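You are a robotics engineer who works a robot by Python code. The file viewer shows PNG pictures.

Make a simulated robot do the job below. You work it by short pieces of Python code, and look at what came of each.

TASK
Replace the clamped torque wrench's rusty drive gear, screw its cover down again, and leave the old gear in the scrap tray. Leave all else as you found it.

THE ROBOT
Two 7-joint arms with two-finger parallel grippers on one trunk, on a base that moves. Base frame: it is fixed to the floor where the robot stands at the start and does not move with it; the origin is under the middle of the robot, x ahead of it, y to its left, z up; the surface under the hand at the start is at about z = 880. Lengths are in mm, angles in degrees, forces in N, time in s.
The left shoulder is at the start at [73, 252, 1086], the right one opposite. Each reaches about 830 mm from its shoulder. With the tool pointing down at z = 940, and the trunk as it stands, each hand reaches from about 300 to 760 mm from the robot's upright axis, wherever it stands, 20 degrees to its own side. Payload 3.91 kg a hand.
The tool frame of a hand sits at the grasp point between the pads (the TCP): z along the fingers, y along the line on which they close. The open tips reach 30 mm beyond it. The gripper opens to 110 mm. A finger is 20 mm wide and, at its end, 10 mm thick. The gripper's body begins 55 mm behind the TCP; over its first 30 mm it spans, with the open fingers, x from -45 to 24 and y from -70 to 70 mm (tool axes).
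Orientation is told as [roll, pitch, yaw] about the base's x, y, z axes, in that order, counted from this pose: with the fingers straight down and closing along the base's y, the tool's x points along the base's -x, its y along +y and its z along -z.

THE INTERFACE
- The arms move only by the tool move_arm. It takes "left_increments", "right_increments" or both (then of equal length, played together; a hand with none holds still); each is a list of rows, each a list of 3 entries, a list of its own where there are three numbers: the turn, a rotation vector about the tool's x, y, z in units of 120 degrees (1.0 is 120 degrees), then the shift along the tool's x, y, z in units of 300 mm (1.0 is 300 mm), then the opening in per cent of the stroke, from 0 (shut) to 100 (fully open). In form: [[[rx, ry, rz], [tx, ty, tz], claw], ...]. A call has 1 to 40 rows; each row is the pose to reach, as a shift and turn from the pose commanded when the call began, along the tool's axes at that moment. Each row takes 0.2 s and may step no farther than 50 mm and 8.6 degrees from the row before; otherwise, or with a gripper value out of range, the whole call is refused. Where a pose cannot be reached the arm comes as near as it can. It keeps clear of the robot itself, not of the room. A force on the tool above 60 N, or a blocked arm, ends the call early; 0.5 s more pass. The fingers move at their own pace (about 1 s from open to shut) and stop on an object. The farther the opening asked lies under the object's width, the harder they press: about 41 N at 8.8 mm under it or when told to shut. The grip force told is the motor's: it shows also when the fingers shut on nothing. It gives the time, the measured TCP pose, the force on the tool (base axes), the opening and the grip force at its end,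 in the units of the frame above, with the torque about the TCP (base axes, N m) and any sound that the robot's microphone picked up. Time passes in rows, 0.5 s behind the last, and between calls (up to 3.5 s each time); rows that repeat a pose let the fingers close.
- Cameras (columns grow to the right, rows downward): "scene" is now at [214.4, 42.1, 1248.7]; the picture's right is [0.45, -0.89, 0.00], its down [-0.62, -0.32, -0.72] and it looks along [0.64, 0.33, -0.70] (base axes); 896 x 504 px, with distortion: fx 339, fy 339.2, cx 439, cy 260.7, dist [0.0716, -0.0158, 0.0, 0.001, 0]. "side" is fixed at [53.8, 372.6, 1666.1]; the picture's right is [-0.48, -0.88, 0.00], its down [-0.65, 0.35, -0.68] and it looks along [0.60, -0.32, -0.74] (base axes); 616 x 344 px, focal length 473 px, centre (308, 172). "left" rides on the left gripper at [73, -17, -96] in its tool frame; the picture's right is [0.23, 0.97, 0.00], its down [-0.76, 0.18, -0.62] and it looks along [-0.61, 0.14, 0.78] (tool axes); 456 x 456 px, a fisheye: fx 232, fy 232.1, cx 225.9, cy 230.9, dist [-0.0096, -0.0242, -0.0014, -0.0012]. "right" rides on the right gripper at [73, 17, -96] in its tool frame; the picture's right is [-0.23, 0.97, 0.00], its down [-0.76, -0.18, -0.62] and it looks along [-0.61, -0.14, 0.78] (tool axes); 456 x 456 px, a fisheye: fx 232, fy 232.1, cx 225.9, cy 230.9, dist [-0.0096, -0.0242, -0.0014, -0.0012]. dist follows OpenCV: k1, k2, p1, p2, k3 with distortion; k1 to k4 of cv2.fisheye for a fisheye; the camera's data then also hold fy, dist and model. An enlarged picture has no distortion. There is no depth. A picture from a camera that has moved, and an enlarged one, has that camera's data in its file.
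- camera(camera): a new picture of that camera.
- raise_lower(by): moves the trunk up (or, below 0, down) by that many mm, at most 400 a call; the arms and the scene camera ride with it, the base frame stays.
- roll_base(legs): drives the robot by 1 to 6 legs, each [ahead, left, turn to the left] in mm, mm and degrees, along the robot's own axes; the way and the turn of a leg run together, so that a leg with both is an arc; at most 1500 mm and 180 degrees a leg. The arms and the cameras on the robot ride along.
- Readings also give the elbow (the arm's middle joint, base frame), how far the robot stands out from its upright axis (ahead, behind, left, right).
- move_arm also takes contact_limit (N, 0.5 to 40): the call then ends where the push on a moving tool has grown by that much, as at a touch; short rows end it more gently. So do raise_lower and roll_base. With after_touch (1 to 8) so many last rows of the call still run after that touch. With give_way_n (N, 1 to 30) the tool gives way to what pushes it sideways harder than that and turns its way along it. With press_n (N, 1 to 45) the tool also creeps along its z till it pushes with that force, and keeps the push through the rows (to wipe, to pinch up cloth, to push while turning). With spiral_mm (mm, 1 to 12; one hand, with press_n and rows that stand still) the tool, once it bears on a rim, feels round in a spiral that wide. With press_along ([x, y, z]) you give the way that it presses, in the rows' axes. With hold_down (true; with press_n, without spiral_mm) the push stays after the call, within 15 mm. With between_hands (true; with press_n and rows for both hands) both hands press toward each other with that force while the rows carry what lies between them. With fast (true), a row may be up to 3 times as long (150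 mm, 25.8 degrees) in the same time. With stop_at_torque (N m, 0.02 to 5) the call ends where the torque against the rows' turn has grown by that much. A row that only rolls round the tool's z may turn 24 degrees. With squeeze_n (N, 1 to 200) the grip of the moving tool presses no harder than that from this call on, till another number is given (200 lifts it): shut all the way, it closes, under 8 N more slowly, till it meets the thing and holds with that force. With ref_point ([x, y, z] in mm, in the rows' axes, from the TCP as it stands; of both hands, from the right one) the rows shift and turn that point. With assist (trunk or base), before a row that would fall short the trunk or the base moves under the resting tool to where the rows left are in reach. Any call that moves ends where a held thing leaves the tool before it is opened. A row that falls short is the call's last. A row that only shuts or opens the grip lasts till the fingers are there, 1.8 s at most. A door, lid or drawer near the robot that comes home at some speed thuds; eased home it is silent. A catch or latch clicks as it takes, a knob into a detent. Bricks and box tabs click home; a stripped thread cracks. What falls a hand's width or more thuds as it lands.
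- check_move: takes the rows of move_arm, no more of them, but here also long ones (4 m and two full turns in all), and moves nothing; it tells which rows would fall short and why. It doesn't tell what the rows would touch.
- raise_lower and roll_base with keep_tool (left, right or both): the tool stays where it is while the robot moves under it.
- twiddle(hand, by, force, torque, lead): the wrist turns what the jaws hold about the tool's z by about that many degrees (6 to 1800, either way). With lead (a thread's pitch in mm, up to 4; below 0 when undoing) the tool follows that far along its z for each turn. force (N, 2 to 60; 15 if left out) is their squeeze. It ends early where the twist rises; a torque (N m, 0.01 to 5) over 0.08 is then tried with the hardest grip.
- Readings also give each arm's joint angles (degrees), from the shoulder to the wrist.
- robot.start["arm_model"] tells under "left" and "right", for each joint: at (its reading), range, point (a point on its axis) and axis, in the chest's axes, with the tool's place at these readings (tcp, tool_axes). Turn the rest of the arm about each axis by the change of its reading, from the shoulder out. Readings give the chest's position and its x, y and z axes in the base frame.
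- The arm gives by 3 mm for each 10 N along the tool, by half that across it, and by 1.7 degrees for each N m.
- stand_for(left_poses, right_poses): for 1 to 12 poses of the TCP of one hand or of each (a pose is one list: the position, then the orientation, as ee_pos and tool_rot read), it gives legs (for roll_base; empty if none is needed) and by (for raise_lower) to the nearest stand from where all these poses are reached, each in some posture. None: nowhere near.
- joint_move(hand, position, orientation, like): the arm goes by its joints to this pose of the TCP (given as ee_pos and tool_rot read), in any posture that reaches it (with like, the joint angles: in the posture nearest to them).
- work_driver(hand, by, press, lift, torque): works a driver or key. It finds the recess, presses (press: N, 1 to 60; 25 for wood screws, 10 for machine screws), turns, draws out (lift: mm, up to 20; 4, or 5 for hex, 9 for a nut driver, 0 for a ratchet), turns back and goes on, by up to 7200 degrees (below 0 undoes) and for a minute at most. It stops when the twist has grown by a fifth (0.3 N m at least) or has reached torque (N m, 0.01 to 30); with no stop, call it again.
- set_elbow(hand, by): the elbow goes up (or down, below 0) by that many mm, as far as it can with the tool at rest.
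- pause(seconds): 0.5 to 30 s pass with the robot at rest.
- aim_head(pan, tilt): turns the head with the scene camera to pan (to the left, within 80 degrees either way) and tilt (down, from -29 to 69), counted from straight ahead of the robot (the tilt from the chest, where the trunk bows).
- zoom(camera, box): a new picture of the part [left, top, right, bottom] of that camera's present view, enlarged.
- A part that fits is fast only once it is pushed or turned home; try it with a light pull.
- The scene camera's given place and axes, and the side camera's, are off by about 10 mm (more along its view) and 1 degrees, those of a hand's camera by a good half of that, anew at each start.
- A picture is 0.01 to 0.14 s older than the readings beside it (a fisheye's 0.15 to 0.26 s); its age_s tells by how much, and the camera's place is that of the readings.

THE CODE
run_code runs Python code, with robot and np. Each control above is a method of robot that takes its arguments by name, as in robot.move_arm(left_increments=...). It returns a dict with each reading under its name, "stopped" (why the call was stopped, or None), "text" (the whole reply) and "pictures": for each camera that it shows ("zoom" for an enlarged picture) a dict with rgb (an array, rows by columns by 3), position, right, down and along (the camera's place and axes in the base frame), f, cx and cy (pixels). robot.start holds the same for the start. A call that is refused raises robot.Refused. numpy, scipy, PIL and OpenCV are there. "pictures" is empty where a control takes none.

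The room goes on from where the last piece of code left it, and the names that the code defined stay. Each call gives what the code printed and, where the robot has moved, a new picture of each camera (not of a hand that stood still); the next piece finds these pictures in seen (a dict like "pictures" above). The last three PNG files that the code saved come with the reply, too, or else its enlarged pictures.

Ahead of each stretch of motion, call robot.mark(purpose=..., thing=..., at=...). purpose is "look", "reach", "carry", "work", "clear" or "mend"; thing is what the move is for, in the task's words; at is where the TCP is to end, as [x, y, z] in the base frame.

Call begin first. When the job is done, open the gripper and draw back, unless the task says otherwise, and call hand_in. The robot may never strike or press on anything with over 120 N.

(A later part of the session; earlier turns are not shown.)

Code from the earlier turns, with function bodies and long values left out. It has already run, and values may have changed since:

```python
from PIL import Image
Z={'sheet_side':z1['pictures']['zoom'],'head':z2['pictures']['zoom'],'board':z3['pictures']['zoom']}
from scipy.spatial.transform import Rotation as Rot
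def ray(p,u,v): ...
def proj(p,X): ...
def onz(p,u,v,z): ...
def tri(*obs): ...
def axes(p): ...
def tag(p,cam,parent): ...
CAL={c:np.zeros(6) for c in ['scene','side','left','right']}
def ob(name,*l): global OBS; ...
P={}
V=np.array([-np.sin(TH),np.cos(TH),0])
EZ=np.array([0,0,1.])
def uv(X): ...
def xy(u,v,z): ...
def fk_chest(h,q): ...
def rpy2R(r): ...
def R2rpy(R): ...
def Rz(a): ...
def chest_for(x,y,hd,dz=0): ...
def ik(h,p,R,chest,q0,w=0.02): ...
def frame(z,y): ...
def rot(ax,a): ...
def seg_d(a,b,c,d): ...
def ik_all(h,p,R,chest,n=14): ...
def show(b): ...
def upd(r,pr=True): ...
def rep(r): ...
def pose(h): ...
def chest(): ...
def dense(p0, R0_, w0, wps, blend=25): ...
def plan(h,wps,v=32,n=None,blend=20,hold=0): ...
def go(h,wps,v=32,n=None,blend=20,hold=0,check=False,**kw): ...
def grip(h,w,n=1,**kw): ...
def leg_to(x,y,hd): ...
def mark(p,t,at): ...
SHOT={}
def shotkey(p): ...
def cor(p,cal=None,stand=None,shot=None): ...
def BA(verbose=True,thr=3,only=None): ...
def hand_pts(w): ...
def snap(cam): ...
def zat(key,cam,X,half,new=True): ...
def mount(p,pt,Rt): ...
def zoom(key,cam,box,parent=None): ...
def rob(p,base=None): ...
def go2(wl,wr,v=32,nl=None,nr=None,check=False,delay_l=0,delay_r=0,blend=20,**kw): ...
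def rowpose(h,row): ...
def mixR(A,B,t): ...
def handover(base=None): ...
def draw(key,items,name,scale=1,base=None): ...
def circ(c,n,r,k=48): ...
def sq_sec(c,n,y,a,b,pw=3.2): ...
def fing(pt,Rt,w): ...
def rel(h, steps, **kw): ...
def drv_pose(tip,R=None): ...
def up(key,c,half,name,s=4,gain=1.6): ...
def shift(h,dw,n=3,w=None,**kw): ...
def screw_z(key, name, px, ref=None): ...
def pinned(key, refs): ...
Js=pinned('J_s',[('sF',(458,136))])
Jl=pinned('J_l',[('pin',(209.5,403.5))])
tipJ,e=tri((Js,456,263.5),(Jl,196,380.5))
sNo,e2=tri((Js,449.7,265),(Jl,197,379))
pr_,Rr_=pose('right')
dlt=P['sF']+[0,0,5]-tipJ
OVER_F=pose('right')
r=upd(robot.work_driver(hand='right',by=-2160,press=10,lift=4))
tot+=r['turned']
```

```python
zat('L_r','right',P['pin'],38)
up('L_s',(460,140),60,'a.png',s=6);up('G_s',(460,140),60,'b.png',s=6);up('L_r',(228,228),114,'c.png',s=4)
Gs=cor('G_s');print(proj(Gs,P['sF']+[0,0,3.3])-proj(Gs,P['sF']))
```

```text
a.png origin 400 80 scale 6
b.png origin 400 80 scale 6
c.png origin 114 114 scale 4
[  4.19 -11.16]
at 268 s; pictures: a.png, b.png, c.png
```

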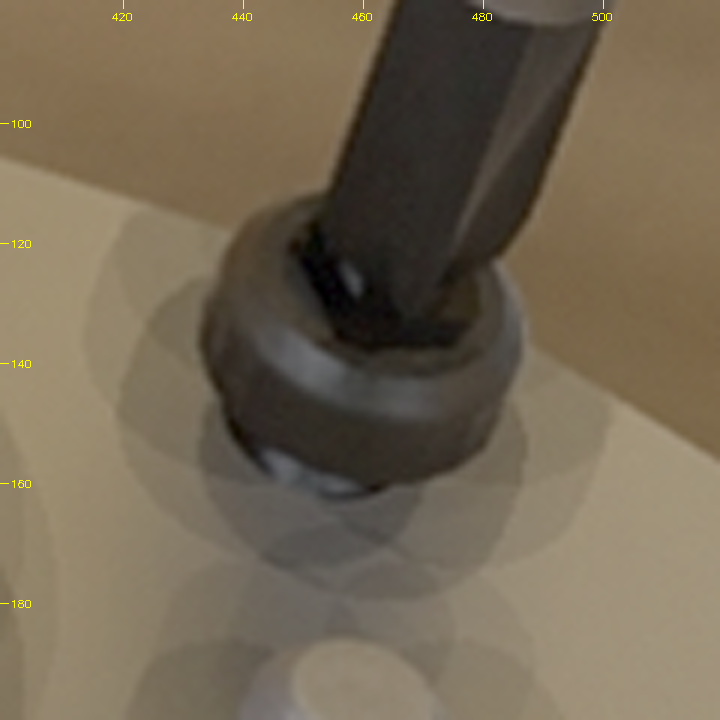

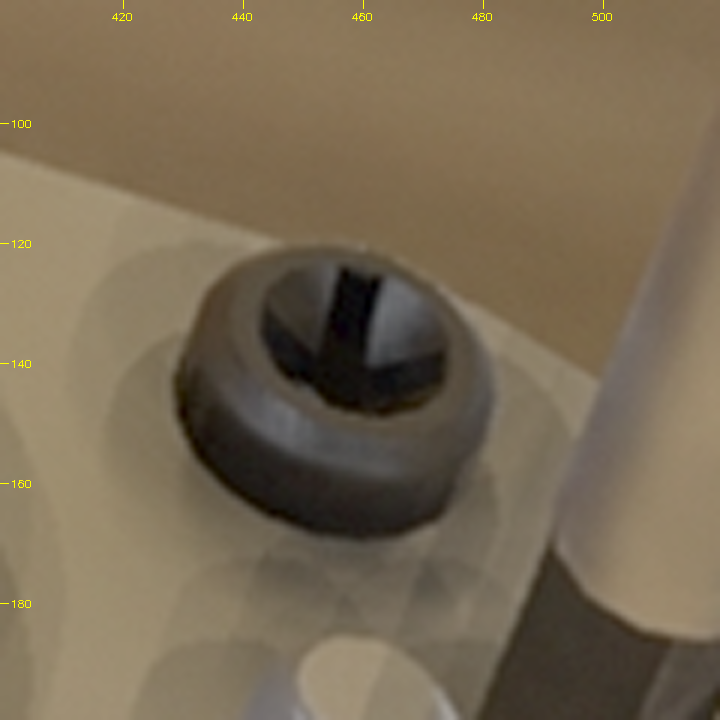

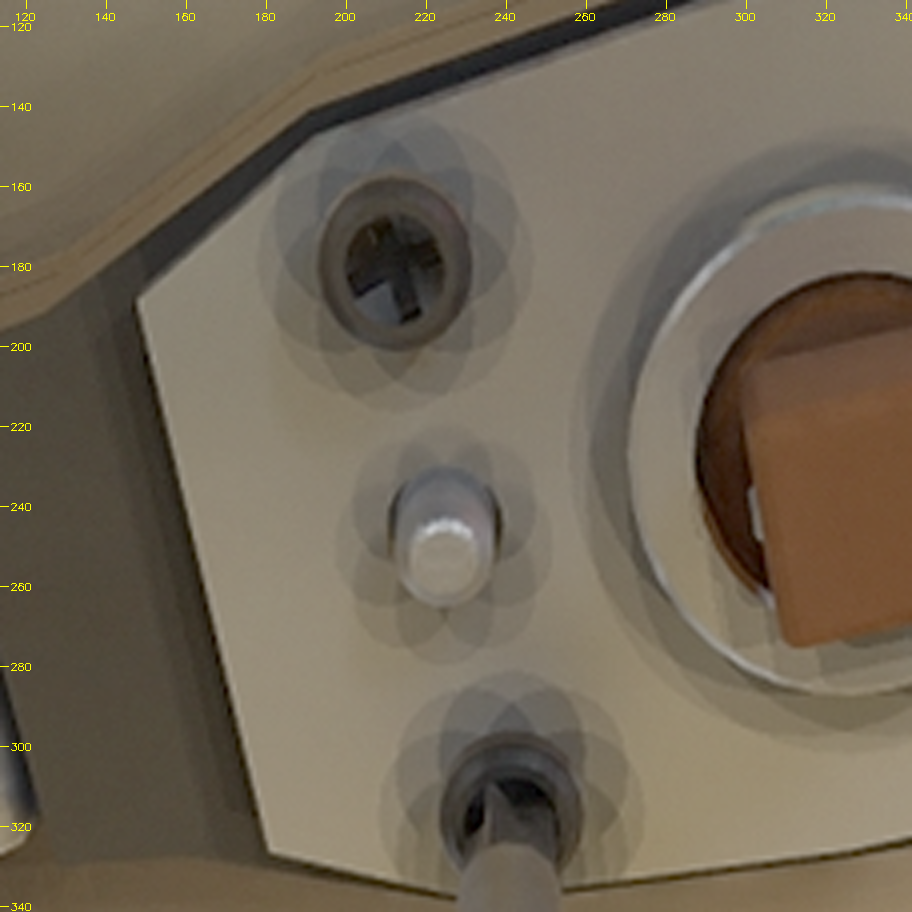

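```python
mark('work','far cover screw',pose('right')[0])
r=upd(robot.work_driver(hand='right',by=-540,press=10,lift=4));tot+=r['turned'];print(tot)
zat('M_s','scene',P['sN']+[0,0,8],42);zat('M_r','right',P['pin']+V*12,38);
```

```text
t 275.6 stopped: the grip bears no more twist
  left [464.8, 338.3, 1004.8] uv [ 533.96  213.01 1004.8 ] [0.1, 0.2, 14.2] F [0.8, 0.1, 0.5] T [0.0, 0.07, 0.0] w 18.8 0.1 q [137.9, 51.6, -89.8, 118.5, 106.0, -96.8, 75.3]
  right [542.3, 153.7, 1112.5] uv [ 563.46   14.99 1112.5 ] [0.2, 0.5, -80.6] F [-0.5, 0.3, -0.9] T [0.05, 0.0, -0.01] w 30.5 40.9 q [147.7, 4.4, -88.3, 74.0, -65.0, 99.9, -20.4]
  > turned: -74.0
  > stopped: the grip bears no more twist
-1730.0
at 276 s; pictures: scene, right, side, 141_zoom.png, 143_zoom.png
```

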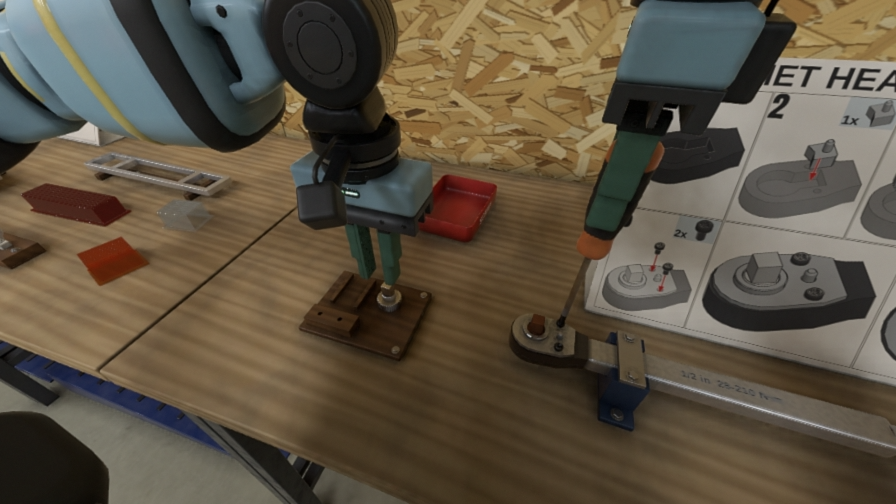

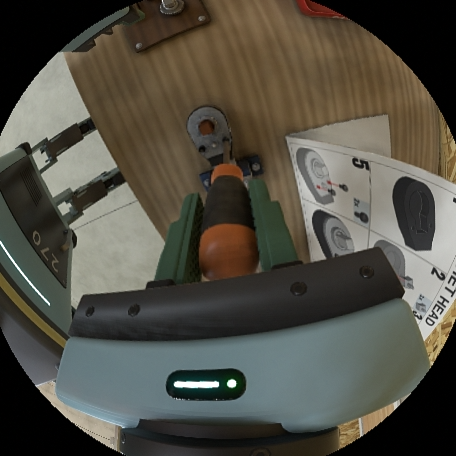

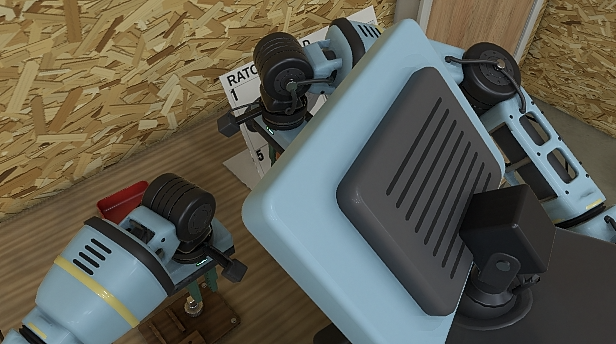

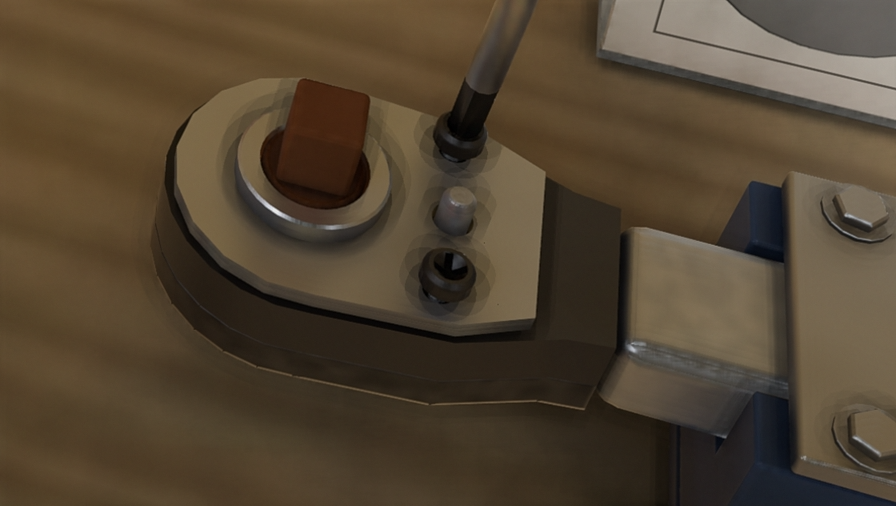

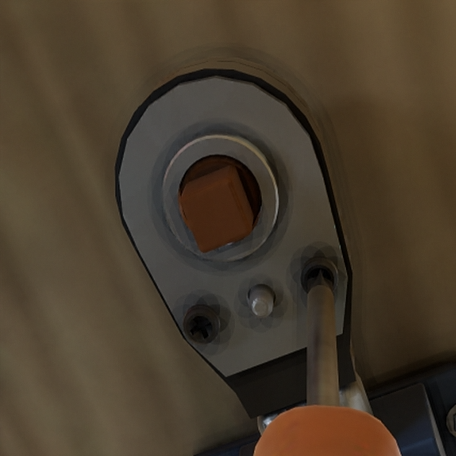

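```python
up('M_s',(460,140),60,'a.png',s=6);up('M_r',(270,290),100,'b.png',s=4)
pr_,Rr_=pose('right');zat('M_h','right',pr_+Rr_@[0,0,10],85,False)
Image.fromarray(np.hstack([Z['M_h']['rgb'],Z['F_r']['rgb']])).save('c.png')
```

```text
a.png origin 400 80 scale 6
b.png origin 170 190 scale 4
at 276 s; pictures: a.png, b.png, c.png
```

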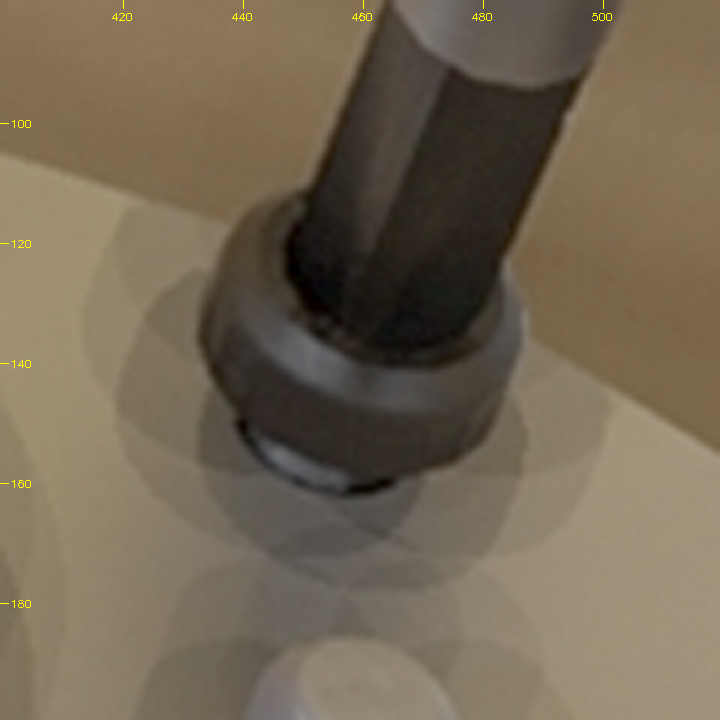

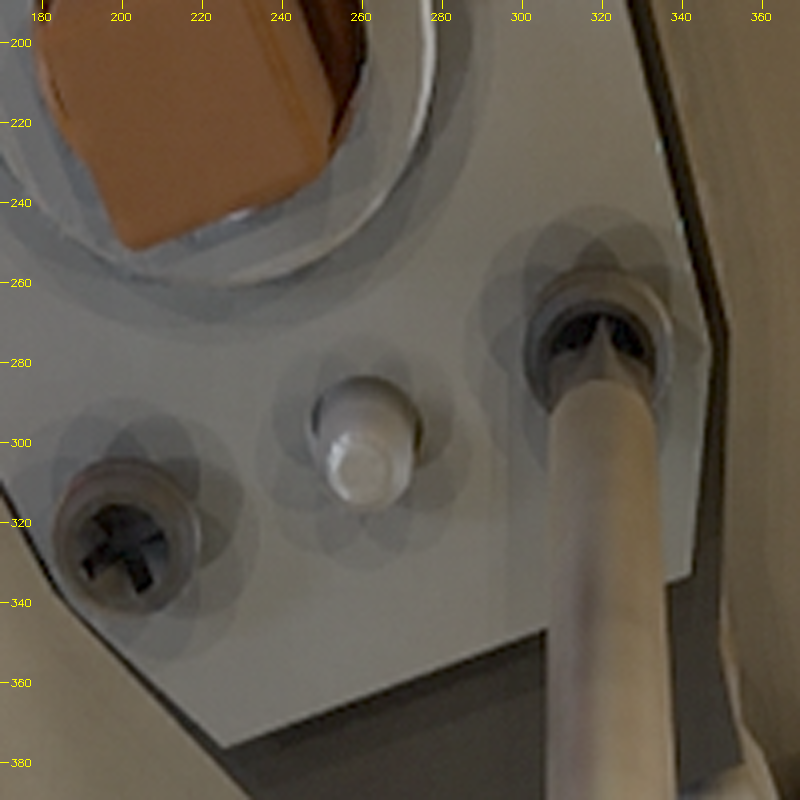

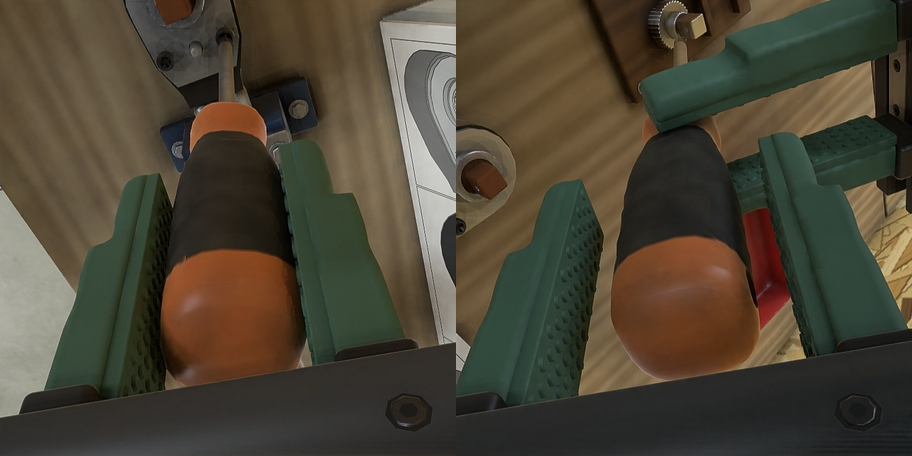

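```python
Gs=cor('G_s');Gr=cor('G_r');Hd=cor('head');Ah=cor('A_head');Kr=pinned('K_r',[('pin',(216,184)),('sF',(235,246))]);Gl=cor('G_l')
# cover corners at the handle end, top face
for n,obs in [('far corner',[(Gs,544.5,171),(Gr,368,269),(Kr,171.5,261),(Ah,429,112)]),('near corner',[(Gs,535,317),(Kr,137,118.5),(Gl,180.5,370),(Ah,438,247)]),('near shoulder',[(Gs,455,325),(Gr,210,255)])]:
    X,e=tri(*obs);print(n,uv(X),e)
c=P['sq'].copy()
def atz(c,z): return np.array([c[0],c[1],z])
it=[circ(atz(c,932.8),EZ,12),circ(atz(c,935.8),EZ,12),circ(atz(c,935.8),EZ,8.6),circ(atz(P['sN'],932.8),EZ,4),circ(atz(P['sN'],935.2),EZ,4),circ(atz(P['pin'],932.8),EZ,3),circ(atz(c,932.8),EZ,20.5)]
draw('G_s',it,'a.png');draw('G_r',it,'b.png',scale=2);draw('A_head',it,'c.png')
```

```text
far corner [563.9    0.2  932.24] [0.1  0.13 0.29 0.24]
near corner [532.45   0.29 931.73] [0.24 0.12 0.19 0.39]
near shoulder [526.02  13.02 932.2 ] [0.12 0.12]
at 276 s; pictures: a.png, b.png, c.png
```

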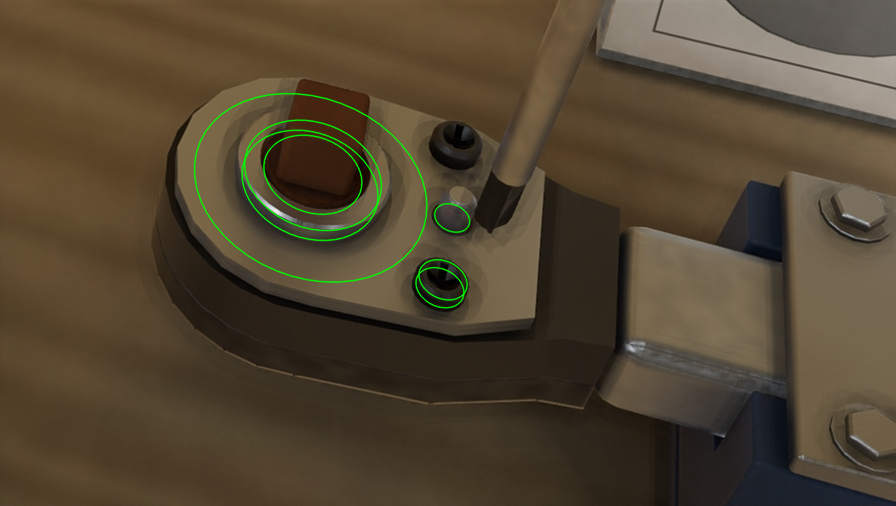

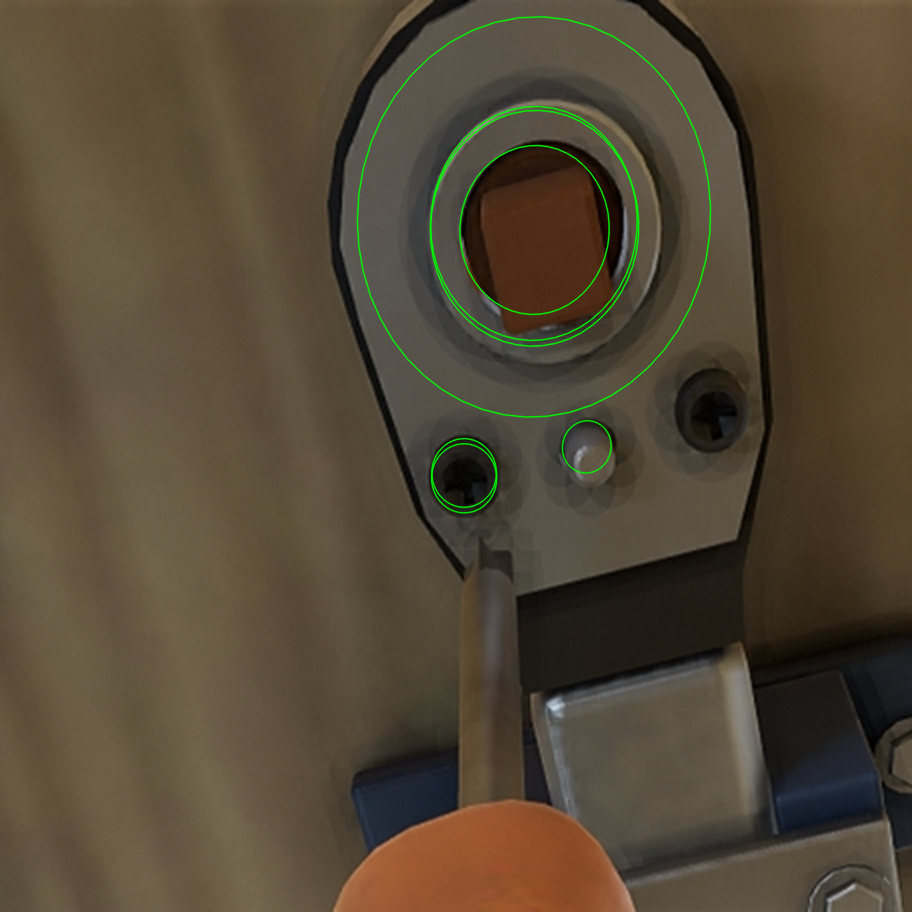

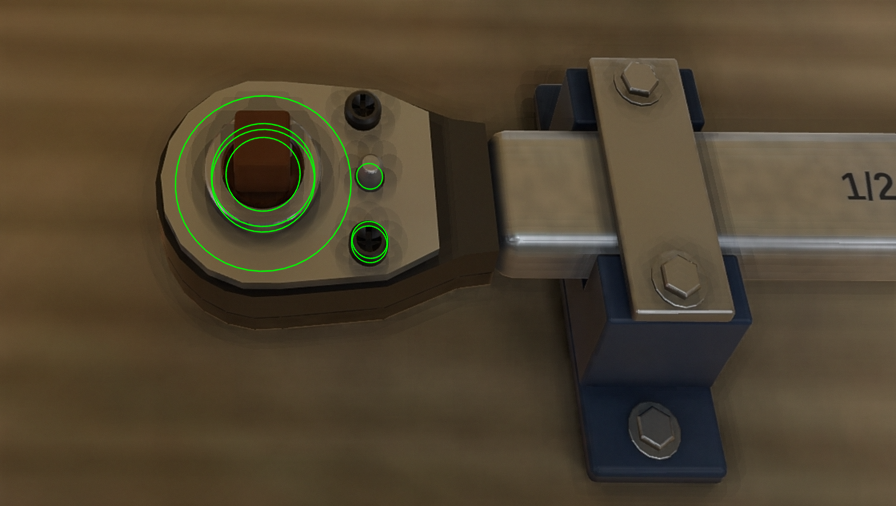

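```python
from scipy import ndimage,optimize
def projN(p,X):
    X=np.asarray(X,float)-p['position'];d=X@np.array([p['right'],p['down'],p['along']]).T
    return np.c_[p['cx']+p['f']*d[:,0]/d[:,2],p['cy']+p.get('fy',p['f'])*d[:,1]/d[:,2]]
def gradim(p,s=1.2):
    g=np.sqrt(p['rgb'].astype(float)/255.)
    return [np.stack([ndimage.gaussian_filter(g[...,c],s,order=o) for c in range(3)],-1) for o in((0,1),(1,0))]
def edge_score(p,G,pts):
    px=projN(p,pts);t=np.gradient(px,axis=0);n=np.c_[t[:,1],-t[:,0]];n/=np.linalg.norm(n,axis=1)[:,None]+1e-9
    v=np.stack([ndimage.map_coordinates(G[0][...,c],[px[:,1],px[:,0]],order=1)*n[:,0]+ndimage.map_coordinates(G[1][...,c],[px[:,1],px[:,0]],order=1)*n[:,1] for c in range(3)],-1)
    return np.sqrt(np.linalg.norm(v,axis=1)).mean()
def fitcirc(pics,x0,fix=()):
    x=np.array(x0,float);free=[i for i in range(4) if i not in fix]
    for s in(2.5,1.2):
        Gd=[gradim(p,s) for p in pics]
        def f(y):
            z=x.copy();z[free]=y;return -sum(edge_score(p,G,circ(xy(*z[:3]),EZ,z[3],120)) for p,G in zip(pics,Gd))
        o=optimize.minimize(f,x[free],method='Nelder-Mead',options=dict(initial_simplex=x[free]+np.vstack([np.zeros(len(free)),np.eye(len(free))*.4]),xatol=.02,fatol=1e-6));x[free]=o.x
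    return x
pics=[cor(k) for k in('G_s','G_r','A_head','E_shead','E_rhead','head')]
bore=fitcirc(pics,[548,40,936,9.3]);print('bore',bore)
boss=fitcirc(pics,[548,40,936,13.2]);print('boss',boss)
it=[circ(xy(*bore[:3]),EZ,bore[3]),circ(xy(*boss[:3]),EZ,boss[3]),circ(xy(boss[0],boss[1],932.1),EZ,boss[3]),circ(atz(P['sN'],932.1),EZ,4.4),circ(atz(P['sN'],935),EZ,4.4),circ(atz(P['pin'],932.1),EZ,3.3),circ(xy(boss[0],boss[1],932.1),EZ,23.5)]
draw('G_s',it,'a.png');draw('G_r',it,'b.png',scale=2)
```

```text
bore [547.56  40.28 937.94   9.53]
boss [547.84  40.24 937.07  13.44]
at 276 s; pictures: a.png, b.png
```

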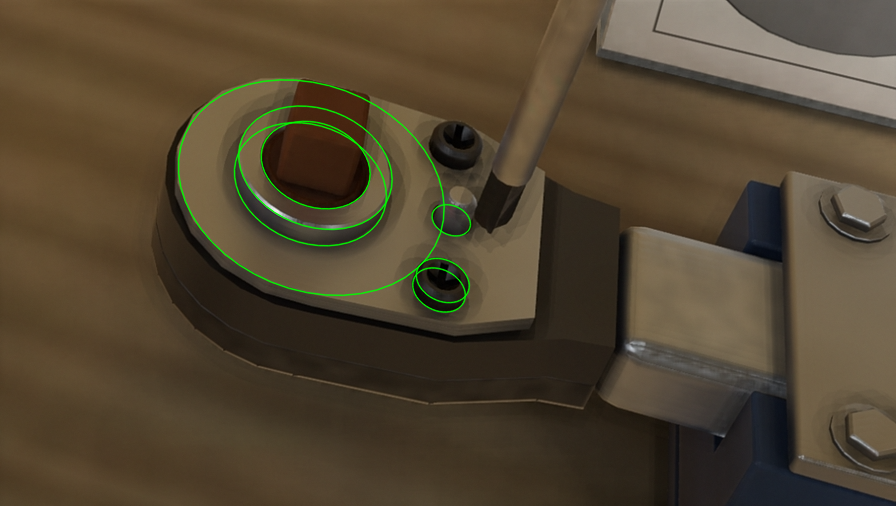

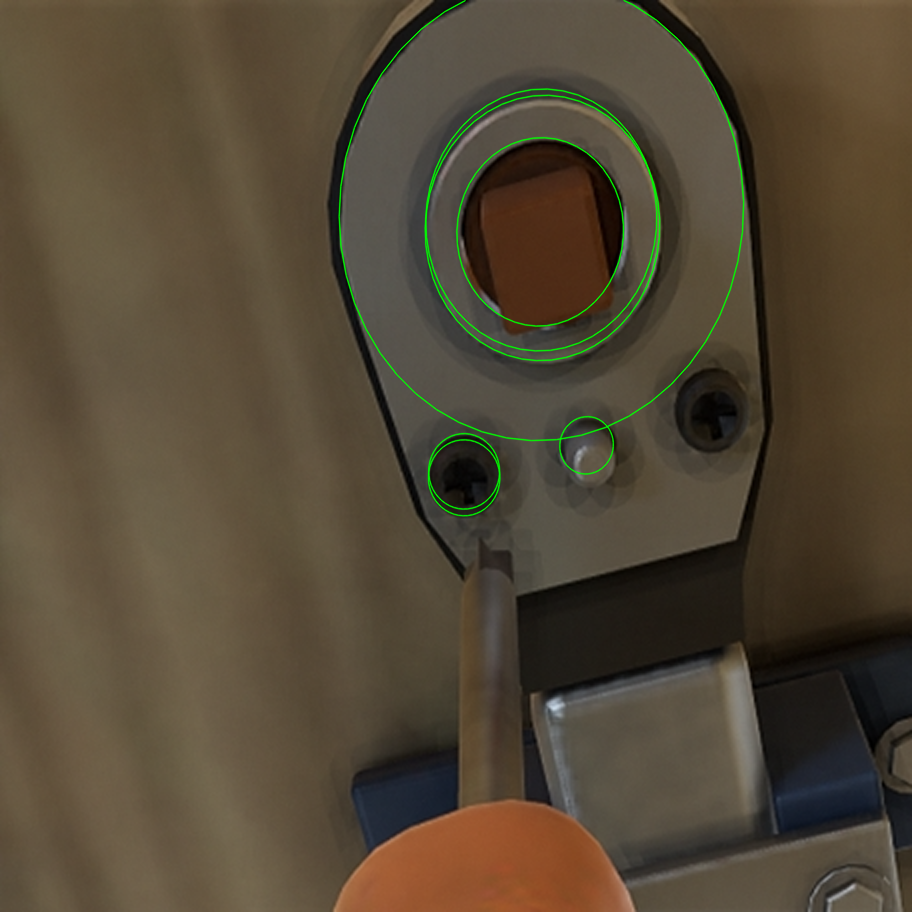

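```python
MR=Rot.from_euler('xyz',[-38.55,0,76.92],degrees=True).as_matrix()
MT=np.array([73.08,-16.9,-95.8])
def toolof(key,raw=False):
    # tool pose in the picture's own world, through the fixed mount
    p=cor(key) if isinstance(key,str) else key
    c=CAL['left'];dR=Rot.from_rotvec(np.radians(c[3:])).as_matrix()
    Rm=MR@dR;tm=MT+MR@c[:3]
    Rt=axes(p)@Rm.T;return p['position']-Rt@tm,Rt
FO=[('G_lg',18.8,(122,189),(304,230),(257.5,377.5)),('C_fing',44.6,(105,222),(355,277),(323,360))]
for k,w,a,b,c_ in FO:
    p=cor(k);t,R=toolof(k)
    for nm,px in(('L+',a),('R+',b),('R-',c_)):
        o,d=ray(p,*px);o=R.T@(o-t);d=R.T@d;print(k,w/2,nm,o+d*(30-o[2])/d[2],o+d*(29-o[2])/d[2])
```

```text
G_lg 9.4 L+ [ 10.73 -11.33  30.  ] [ 11.24 -11.38  29.  ]
G_lg 9.4 R+ [10.58  9.13 30.  ] [11.09  8.93 29.  ]
G_lg 9.4 R- [-9.68  9.26 30.  ] [-9.02  9.05 29.  ]
C_fing 22.3 L+ [ 10.72 -24.39  30.  ] [ 11.22 -24.34  29.  ]
C_fing 22.3 R+ [10.63 22.22 30.  ] [11.13 21.91 29.  ]
C_fing 22.3 R- [-8.75 22.26 30.  ] [-8.09 21.95 29.  ]
at 276 s; pictures: none, as the robot has not moved
```

```python
MT=np.array([72.6,-15.8,-95.8])
SN=xy(532.5,16.0,939.1);SF=xy(563.5,16.1,939.1)
RN=rpy2R([0,0,14.3+25]);RF=rpy2R([0,0,14.3-25])
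# screw axis sits 3 mm off the pads' middle, toward the wrench's centre line
offN=np.array([-3.,0,0]);offF=np.array([3.,0,0])
def tcp_for(S,R,off,ztip): p=S-R@off;p[2]=ztip+30;return p
pN=tcp_for(SN,RN,offN,934.0);print(uv(pN),uv(tcp_for(SF,RF,offF,934)))
pr_,Rr_=pose('right');pt,Rt=pose('left')
PARK=xy(520,-230,1165);RPARK=rpy2R([0,0,14.3])
wr=[(pr_+[0,0,45],Rr_),(xy(545,-70,1168),mixR(Rr_,RPARK,.4)),(PARK,RPARK)]
wl=[(xy(530,90,1012),mixR(Rt,RN,.8),16),(pN+[0,0,42],RN,15),(pN+[0,0,14],RN,15)]
L,Rr=go2(wl,wr,check=True,delay_l=6,nl=13,blend=15)
for l,r_ in list(zip(L,Rr))[::2]:
    p,R=rowpose('left',l);p2,R2=rowpose('right',r_);t=p2+R2@[0,0,176]
    hl=np.vstack([hand_pts(l[2]*1.1),[[-45,0,-70],[0,0,-190],[0,0,-150]]])@R.T+p;hr=np.vstack([hand_pts(29),[[0,0,z] for z in range(30,180,10)],[[-45,0,-70],[0,0,-190]]])@R2.T+p2
    print(uv(p).round(0),round(l[2]*1.1),'tip',uv(t).round(0),'gap %.0f'%np.linalg.norm(hl[:,None]-hr[None],axis=2).min())
```

```text
[529.78  14.73 964.  ] [566.22  14.83 964.  ]
19 every row is in reach
[ 534.  213. 1005.] 18 tip [564.  16. 944.] gap 98
[ 534.  213. 1005.] 18 tip [562.   6. 983.] gap 120
[ 534.  213. 1005.] 18 tip [556. -21. 986.] gap 147
[ 534.  208. 1005.] 18 tip [550. -48. 989.] gap 174
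[ 533.  173. 1007.] 17 tip [544. -77. 992.] gap 170
[ 531.  133. 1010.] 17 tip [ 539. -111.  991.] gap 163
[ 530.   92. 1011.] 16 tip [ 533. -145.  991.] gap 153
[ 530.   52. 1009.] 15 tip [ 528. -179.  990.] gap 143
[530.  16. 998.] 15 tip [ 523. -213.  989.] gap 139
[530.  15. 978.] 15 tip [ 520. -230.  989.] gap 156
at 276 s; pictures: scene, side
```

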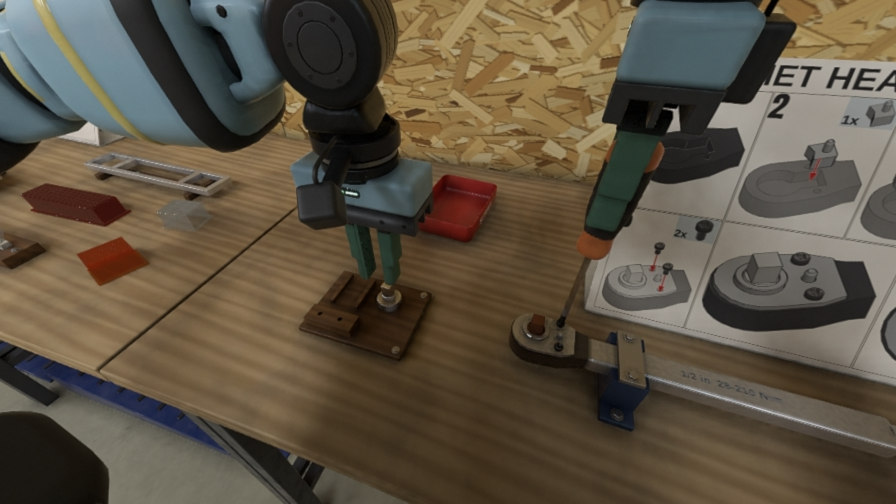

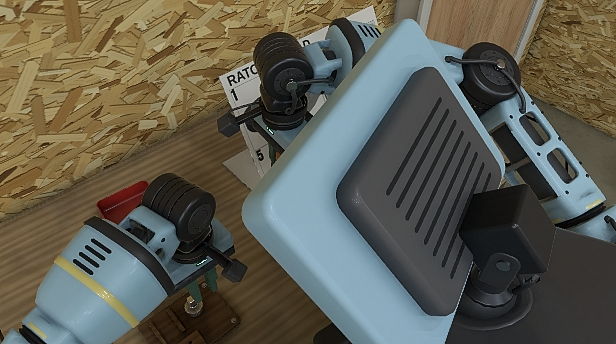

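```python
mark('clear','far cover screw',pr_+[0,0,14])
shift('right',[0,0,14],n=4)
zat('N_s','scene',P['sN']+[0,0,8],42);
```

```text
t 276.6 stopped: None
  left [464.9, 338.3, 1004.8] uv [ 534.06  212.99 1004.8 ] [0.1, 0.2, 14.2] F [-0.7, -0.1, -0.7] T [-0.04, 0.01, -0.02] w 18.8 0.0 q [137.9, 51.6, -89.8, 118.5, 106.0, -96.8, 75.3]
  right [541.3, 153.1, 1126.8] uv [ 562.34   14.66 1126.8 ] [0.1, 0.5, -80.6] F [0.7, 0.2, -1.2] T [0.03, 0.04, 0.02] w 30.5 40.7 q [148.7, 3.9, -87.6, 72.2, -64.4, 101.4, -21.1]
  > right joints allow a turn about the tool's z of: [200.0, -150.0]
at 277 s; pictures: scene, right, side, 150_zoom.png
```

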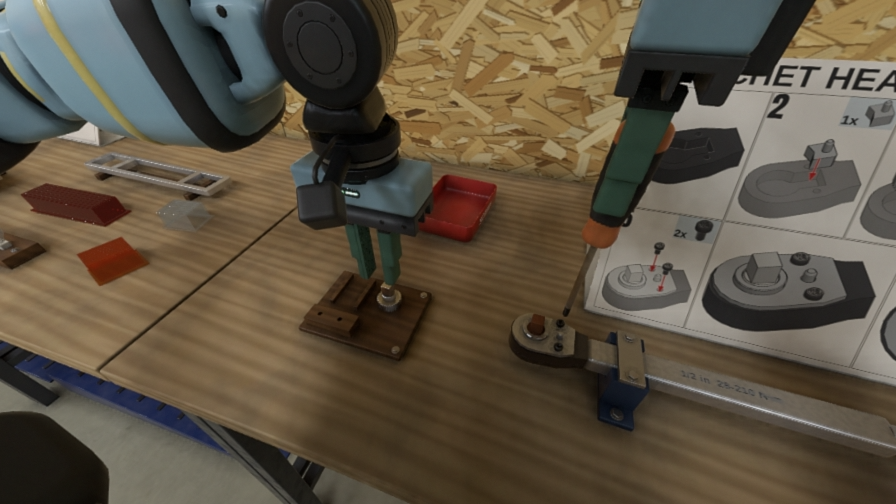

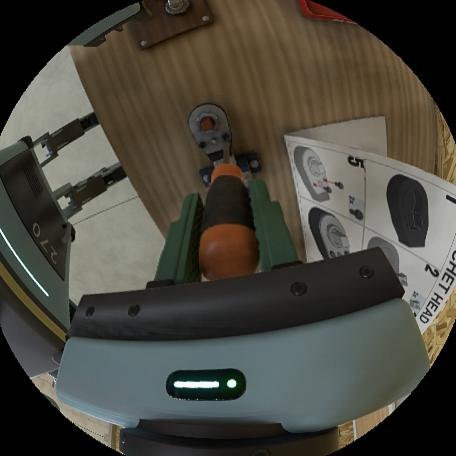

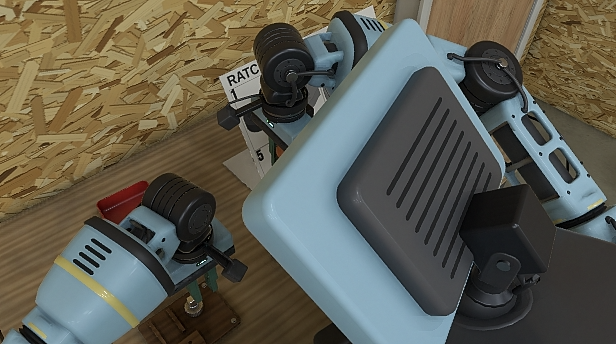

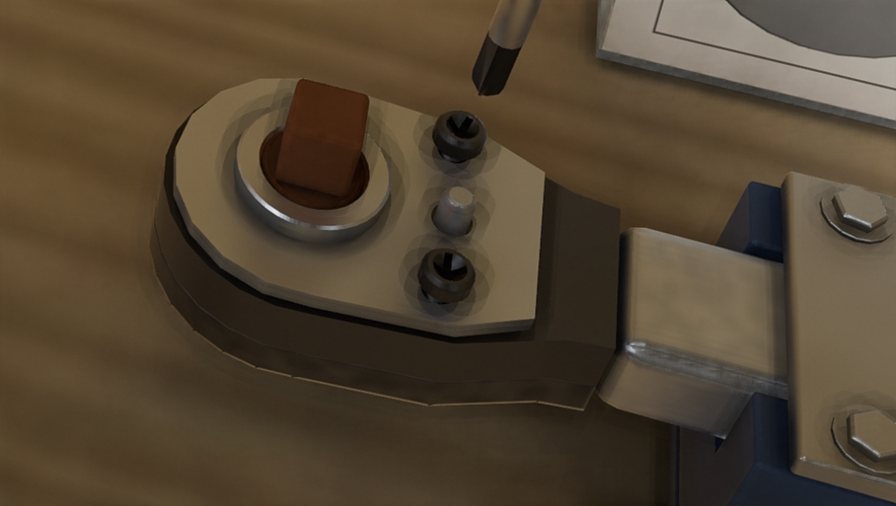

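```python
pr_,Rr_=pose('right')
wr=[(pr_+[0,-6,28],Rr_),(xy(545,-70,1168),mixR(Rr_,RPARK,.4)),(PARK,RPARK)]
mark('reach','near cover screw',pN)
go2(wl,wr,delay_l=5,nl=13,blend=15)
def lz(key,X,half=38): 
    zat(key,'left',X,half);t,R=toolof(key);p,Rr=pose('left');print('cam TCP',uv(t),'minus reading',uv(t-p));return Z[key]
def big(key,name=None,s=2,gain=1.4,items=()):
    im=np.clip(255*(Z[key]['rgb']/255.)**(1/gain),0,255).astype(np.uint8)
    draw(key,list(items),name or key+'.png',scale=s,base=im)
lz('O_l',SN+[0,0,3],45);big('O_l',items=[SN,P['pin'],SF,circ(xy(*boss[:3]),EZ,boss[3])])
```

```text
t 280.5 stopped: None
  left [508.5, 145.2, 977.8] uv [528.61  15.1  977.8 ] [-0.4, 0.2, 39.0] F [0.4, -0.1, 0.6] T [-0.01, -0.05, 0.01] w 15.6 0.0 q [136.1, 18.4, -92.8, 101.9, 104.3, -88.6, 115.3]
  right [560.3, -94.3, 1164.3] uv [ 519.65 -229.77 1164.3 ] [-0.1, -0.3, 14.4] F [-0.7, -0.4, -0.9] T [0.01, 0.0, -0.01] w 30.5 41.4 q [149.9, 39.4, -83.0, 91.7, -65.3, 113.6, -128.8]
  > left joints allow a turn about the tool's z of: [290.0, -60.0]
  > right joints allow a turn about the tool's z of: [310.0, -40.0]
cam TCP [527.99  13.17 977.65] minus reading [-0.62 -1.93 -0.15]
at 281 s; pictures: scene, right, left, side, O_l.png
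```

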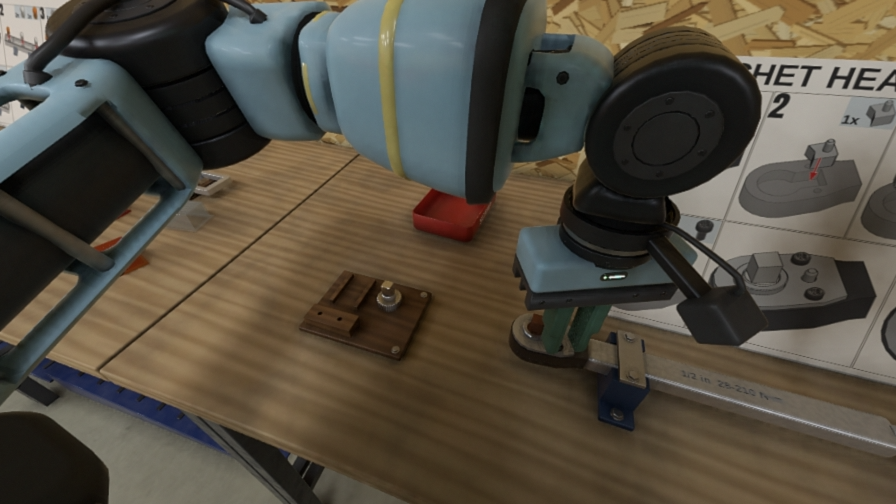

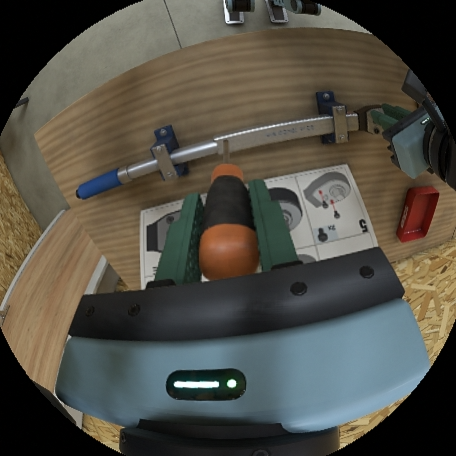

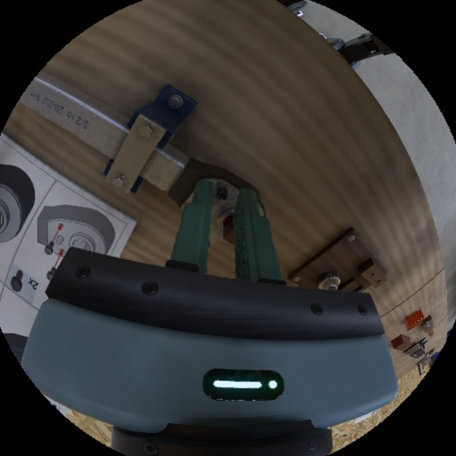

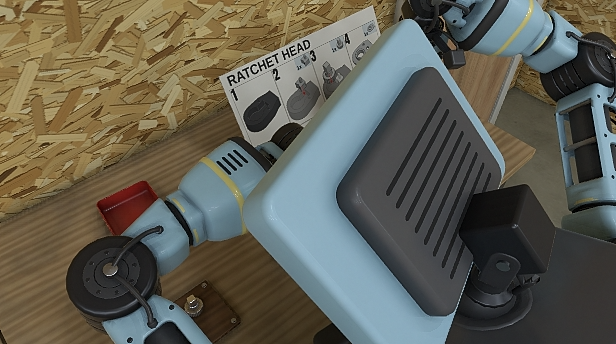

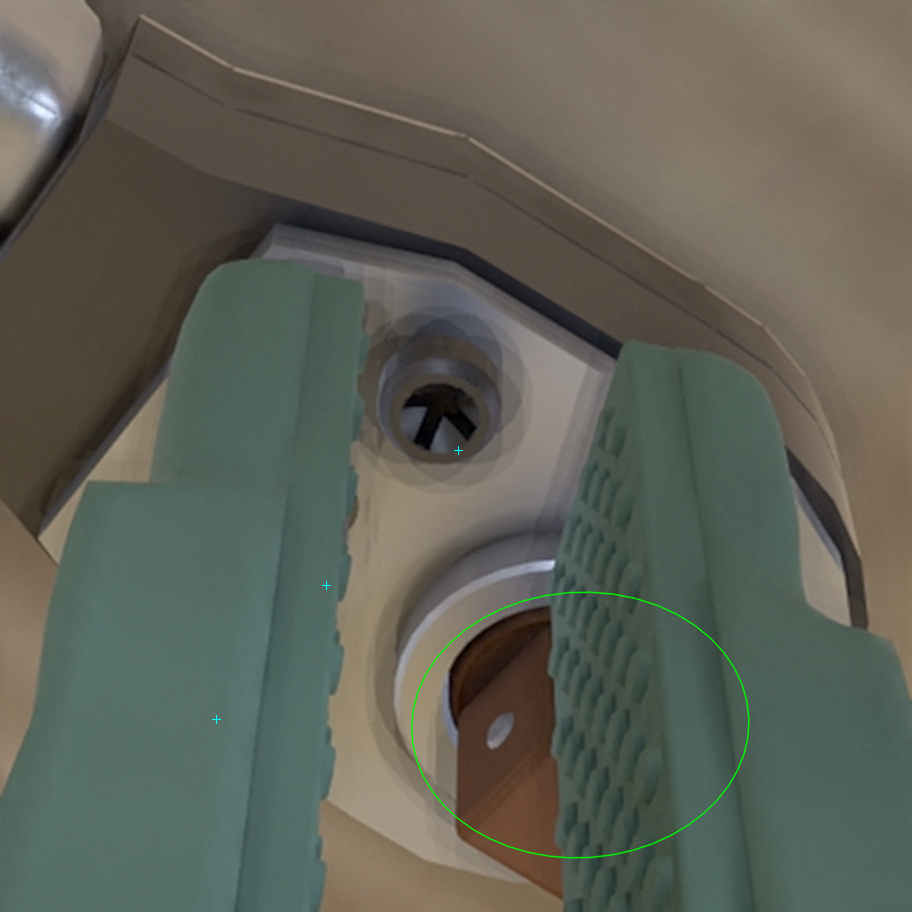

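```python
zoom('O_c','left',[100,85,205,195]);big('O_c',items=[P['c1N'],P['c1F'],P['c1foot']])
zoom('O_b','left',[285,205,395,315]);big('O_b',items=[P['b1'],P['b2'],P['h1'],P['h2'],P['gtop']])
```

```text
at 281 s; pictures: O_c.png, O_b.png
```

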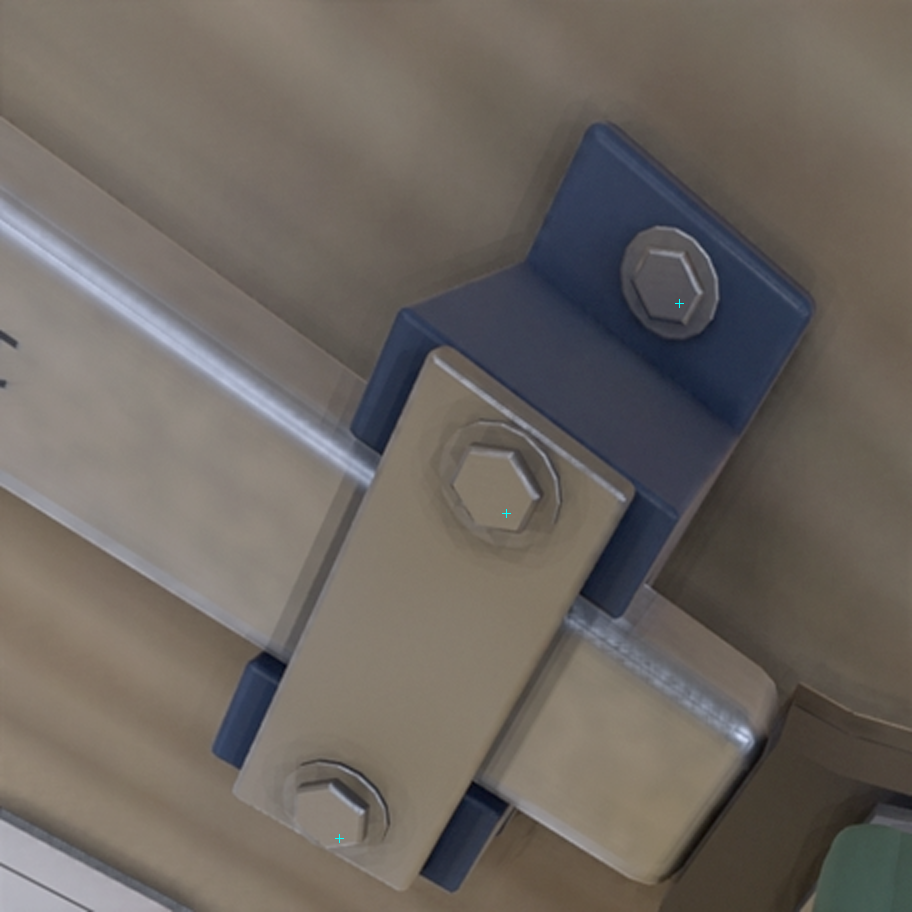

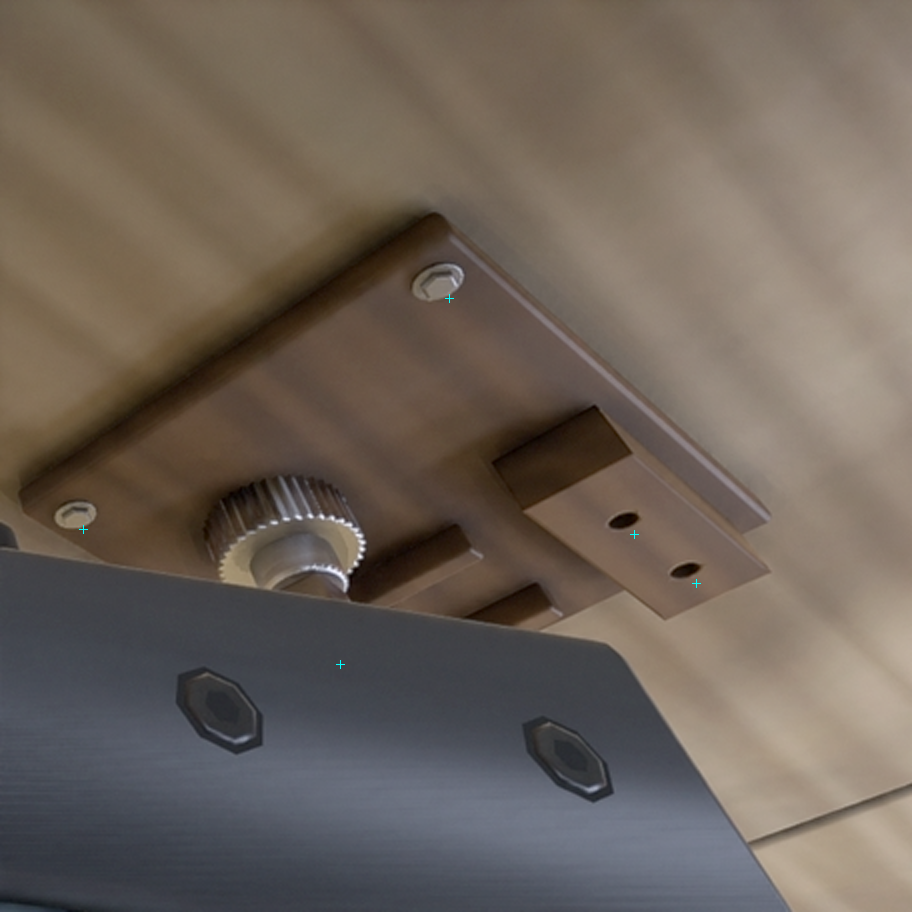

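```python
def ob2(key,**k):
    for n,px in k.items(): ob(n,(key,px[0]/2-.25,px[1]/2-.25,px[2] if len(px)>2 else 1.2))
ob2('O_c',c1N=(494,489),c1F=(331,815),c1foot=(665,287))
ob2('O_b',b1=(440,286),b2=(77,517),h1=(623,520),h2=(685,570))
ob2('O_l',sNo=(440,418,2))
ob('sNo',('N_s',449.7,265,1.5),('L_r',212,180.5,1.5),('M_r',201,327,1.5))
ob('sFo',('N_s',462.5,125,1.5),('L_r',241.5,317.5,3),('M_r',320,279,3))
ob('pin',('N_s',459,196,2),('L_r',224.5,253,1.5),('M_r',260,307,1.5));ob('c1F',('N_s',860,205,2));ob('c1N',('N_s',876,432,2))
SHPRI=np.array([1,1,1,.08,.08,.08])
BA(only=['sNo','sFo','sN','sF','pin','h1','h2','gtop','c1N','b1'])
t,R=toolof('O_l');print('camTCP',uv(t),'reading',uv(pose('left')[0]),R2rpy(R),'screw in tool',R.T@(P['sNo']-t),SHOT[shotkey(Z['O_l'])])
```

```text
scene [ 4.22 -3.14 13.12  1.94 -0.15  0.53] [1.25 1.28 1.06 0.17 0.15 0.14]
side [-4.53 -1.6   1.31  0.36  0.19 -1.06] [2.84 3.02 3.05 0.19 0.17 0.2 ]
left [-0.06  0.47 -5.34 -0.34  0.19 -0.33] [0.89 1.23 0.84 0.17 0.14 0.14]
right [-0.19  2.03 -5.35  0.04 -0.27  0.93] [1.05 1.19 1.13 0.21 0.17 0.17]
stand A [-1.32  0.16 -0.32  0.03  0.01 -0.07] [1.09 1.07 0.77 0.09 0.08 0.11]
stand B [ 0.11  0.35  0.33 -0.02 -0.   -0.04] [0.92 0.9  0.69 0.08 0.09 0.11]
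shots rms [0.3  0.52 0.31 0.02 0.01 0.02]
b1 [440.45 307.66 888.72] uv [502.79 189.34 888.72] [1.1  1.07 1.36]
c1N [521.94  79.29 936.22] uv [525.36 -52.09 936.22] [0.96 0.81 1.26]
gtop [494.14 360.51 922.14] uv [567.87 227.28 922.14] [1.22 1.16 1.42]
h1 [430.78 386.91 900.94] uv [513.   268.52 900.94] [1.22 1.22 1.43]
h2 [423.82 413.91 901.05] uv [512.92 296.4  901.05] [1.27 1.29 1.47]
pin [527.62 149.96 939.11] uv [548.32  15.   939.11] [0.95 0.86 1.2 ]
sF [542.73 154.59 935.87] uv [564.09  15.75 935.87] [0.98 0.88 1.25]
sFo [542.65 154.69 939.47] uv [564.05  15.87 939.47] [1.13 0.91 1.5 ]
sN [512.52 146.93 935.73] uv [532.94  15.78 935.73] [0.95 0.86 1.21]
sNo [512.36 146.61 939.87] uv [532.7   15.52 939.87] [0.97 0.88 1.28]
rms 0.39742769631608976
  big ('tipG', 'G_l', 171, 386, 2) [ 2.09 -3.45]
camTCP [528.52  14.42 979.19] reading [528.61  15.1  977.8 ] [-0.33  0.04 39.04] screw in tool [-4.28 -0.52 39.32] [ 0.5   1.39 -0.56 -0.02  0.02 -0.  ]
at 281 s; pictures: none, as the robot has not moved
```

```python
def ramp(dl,w,n,lead=None):
    dl=np.array(dl,float);out=[]
    for i in range(n):
        f=(i+1)/n;s=dl*f
        if lead: s[:2]=dl[:2]*min(1,f/lead)
        out.append((s,w))
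    return out
pt,Rt=pose('left');mark('reach','near cover screw',pt+Rt@[-1.3,-.5,14.3])
r=rel('left',ramp([-1.3,-.5,14.3],15,4,.5),contact_limit=3)
lz('P_l',P['sNo'],45);big('P_l')
t,R=toolof('P_l');o,d=ray(cor('P_l'),228,228)
```

```text
t 281.8 stopped: None
  left [510.5, 144.8, 963.2] uv [530.45  14.22 963.2 ] [-0.4, 0.2, 39.0] F [0.1, -0.1, 1.3] T [0.04, 0.0, 0.01] w 15.7 0.1 q [135.7, 18.3, -95.0, 102.0, 103.5, -86.4, 115.1]
  right [562.2, -94.3, 1163.3] uv [ 521.49 -230.24 1163.3 ] [-0.1, -0.1, 14.2] F [0.3, -0.6, -0.4] T [-0.04, -0.01, 0.03] w 30.5 41.0 q [150.4, 39.5, -83.9, 91.8, -65.0, 113.0, -128.8]
  > left joints allow a turn about the tool's z of: [290.0, -60.0]
cam TCP [532.5   13.94 964.76] minus reading [ 2.05 -0.28  1.56]
at 282 s; pictures: scene, left, side, P_l.png
```

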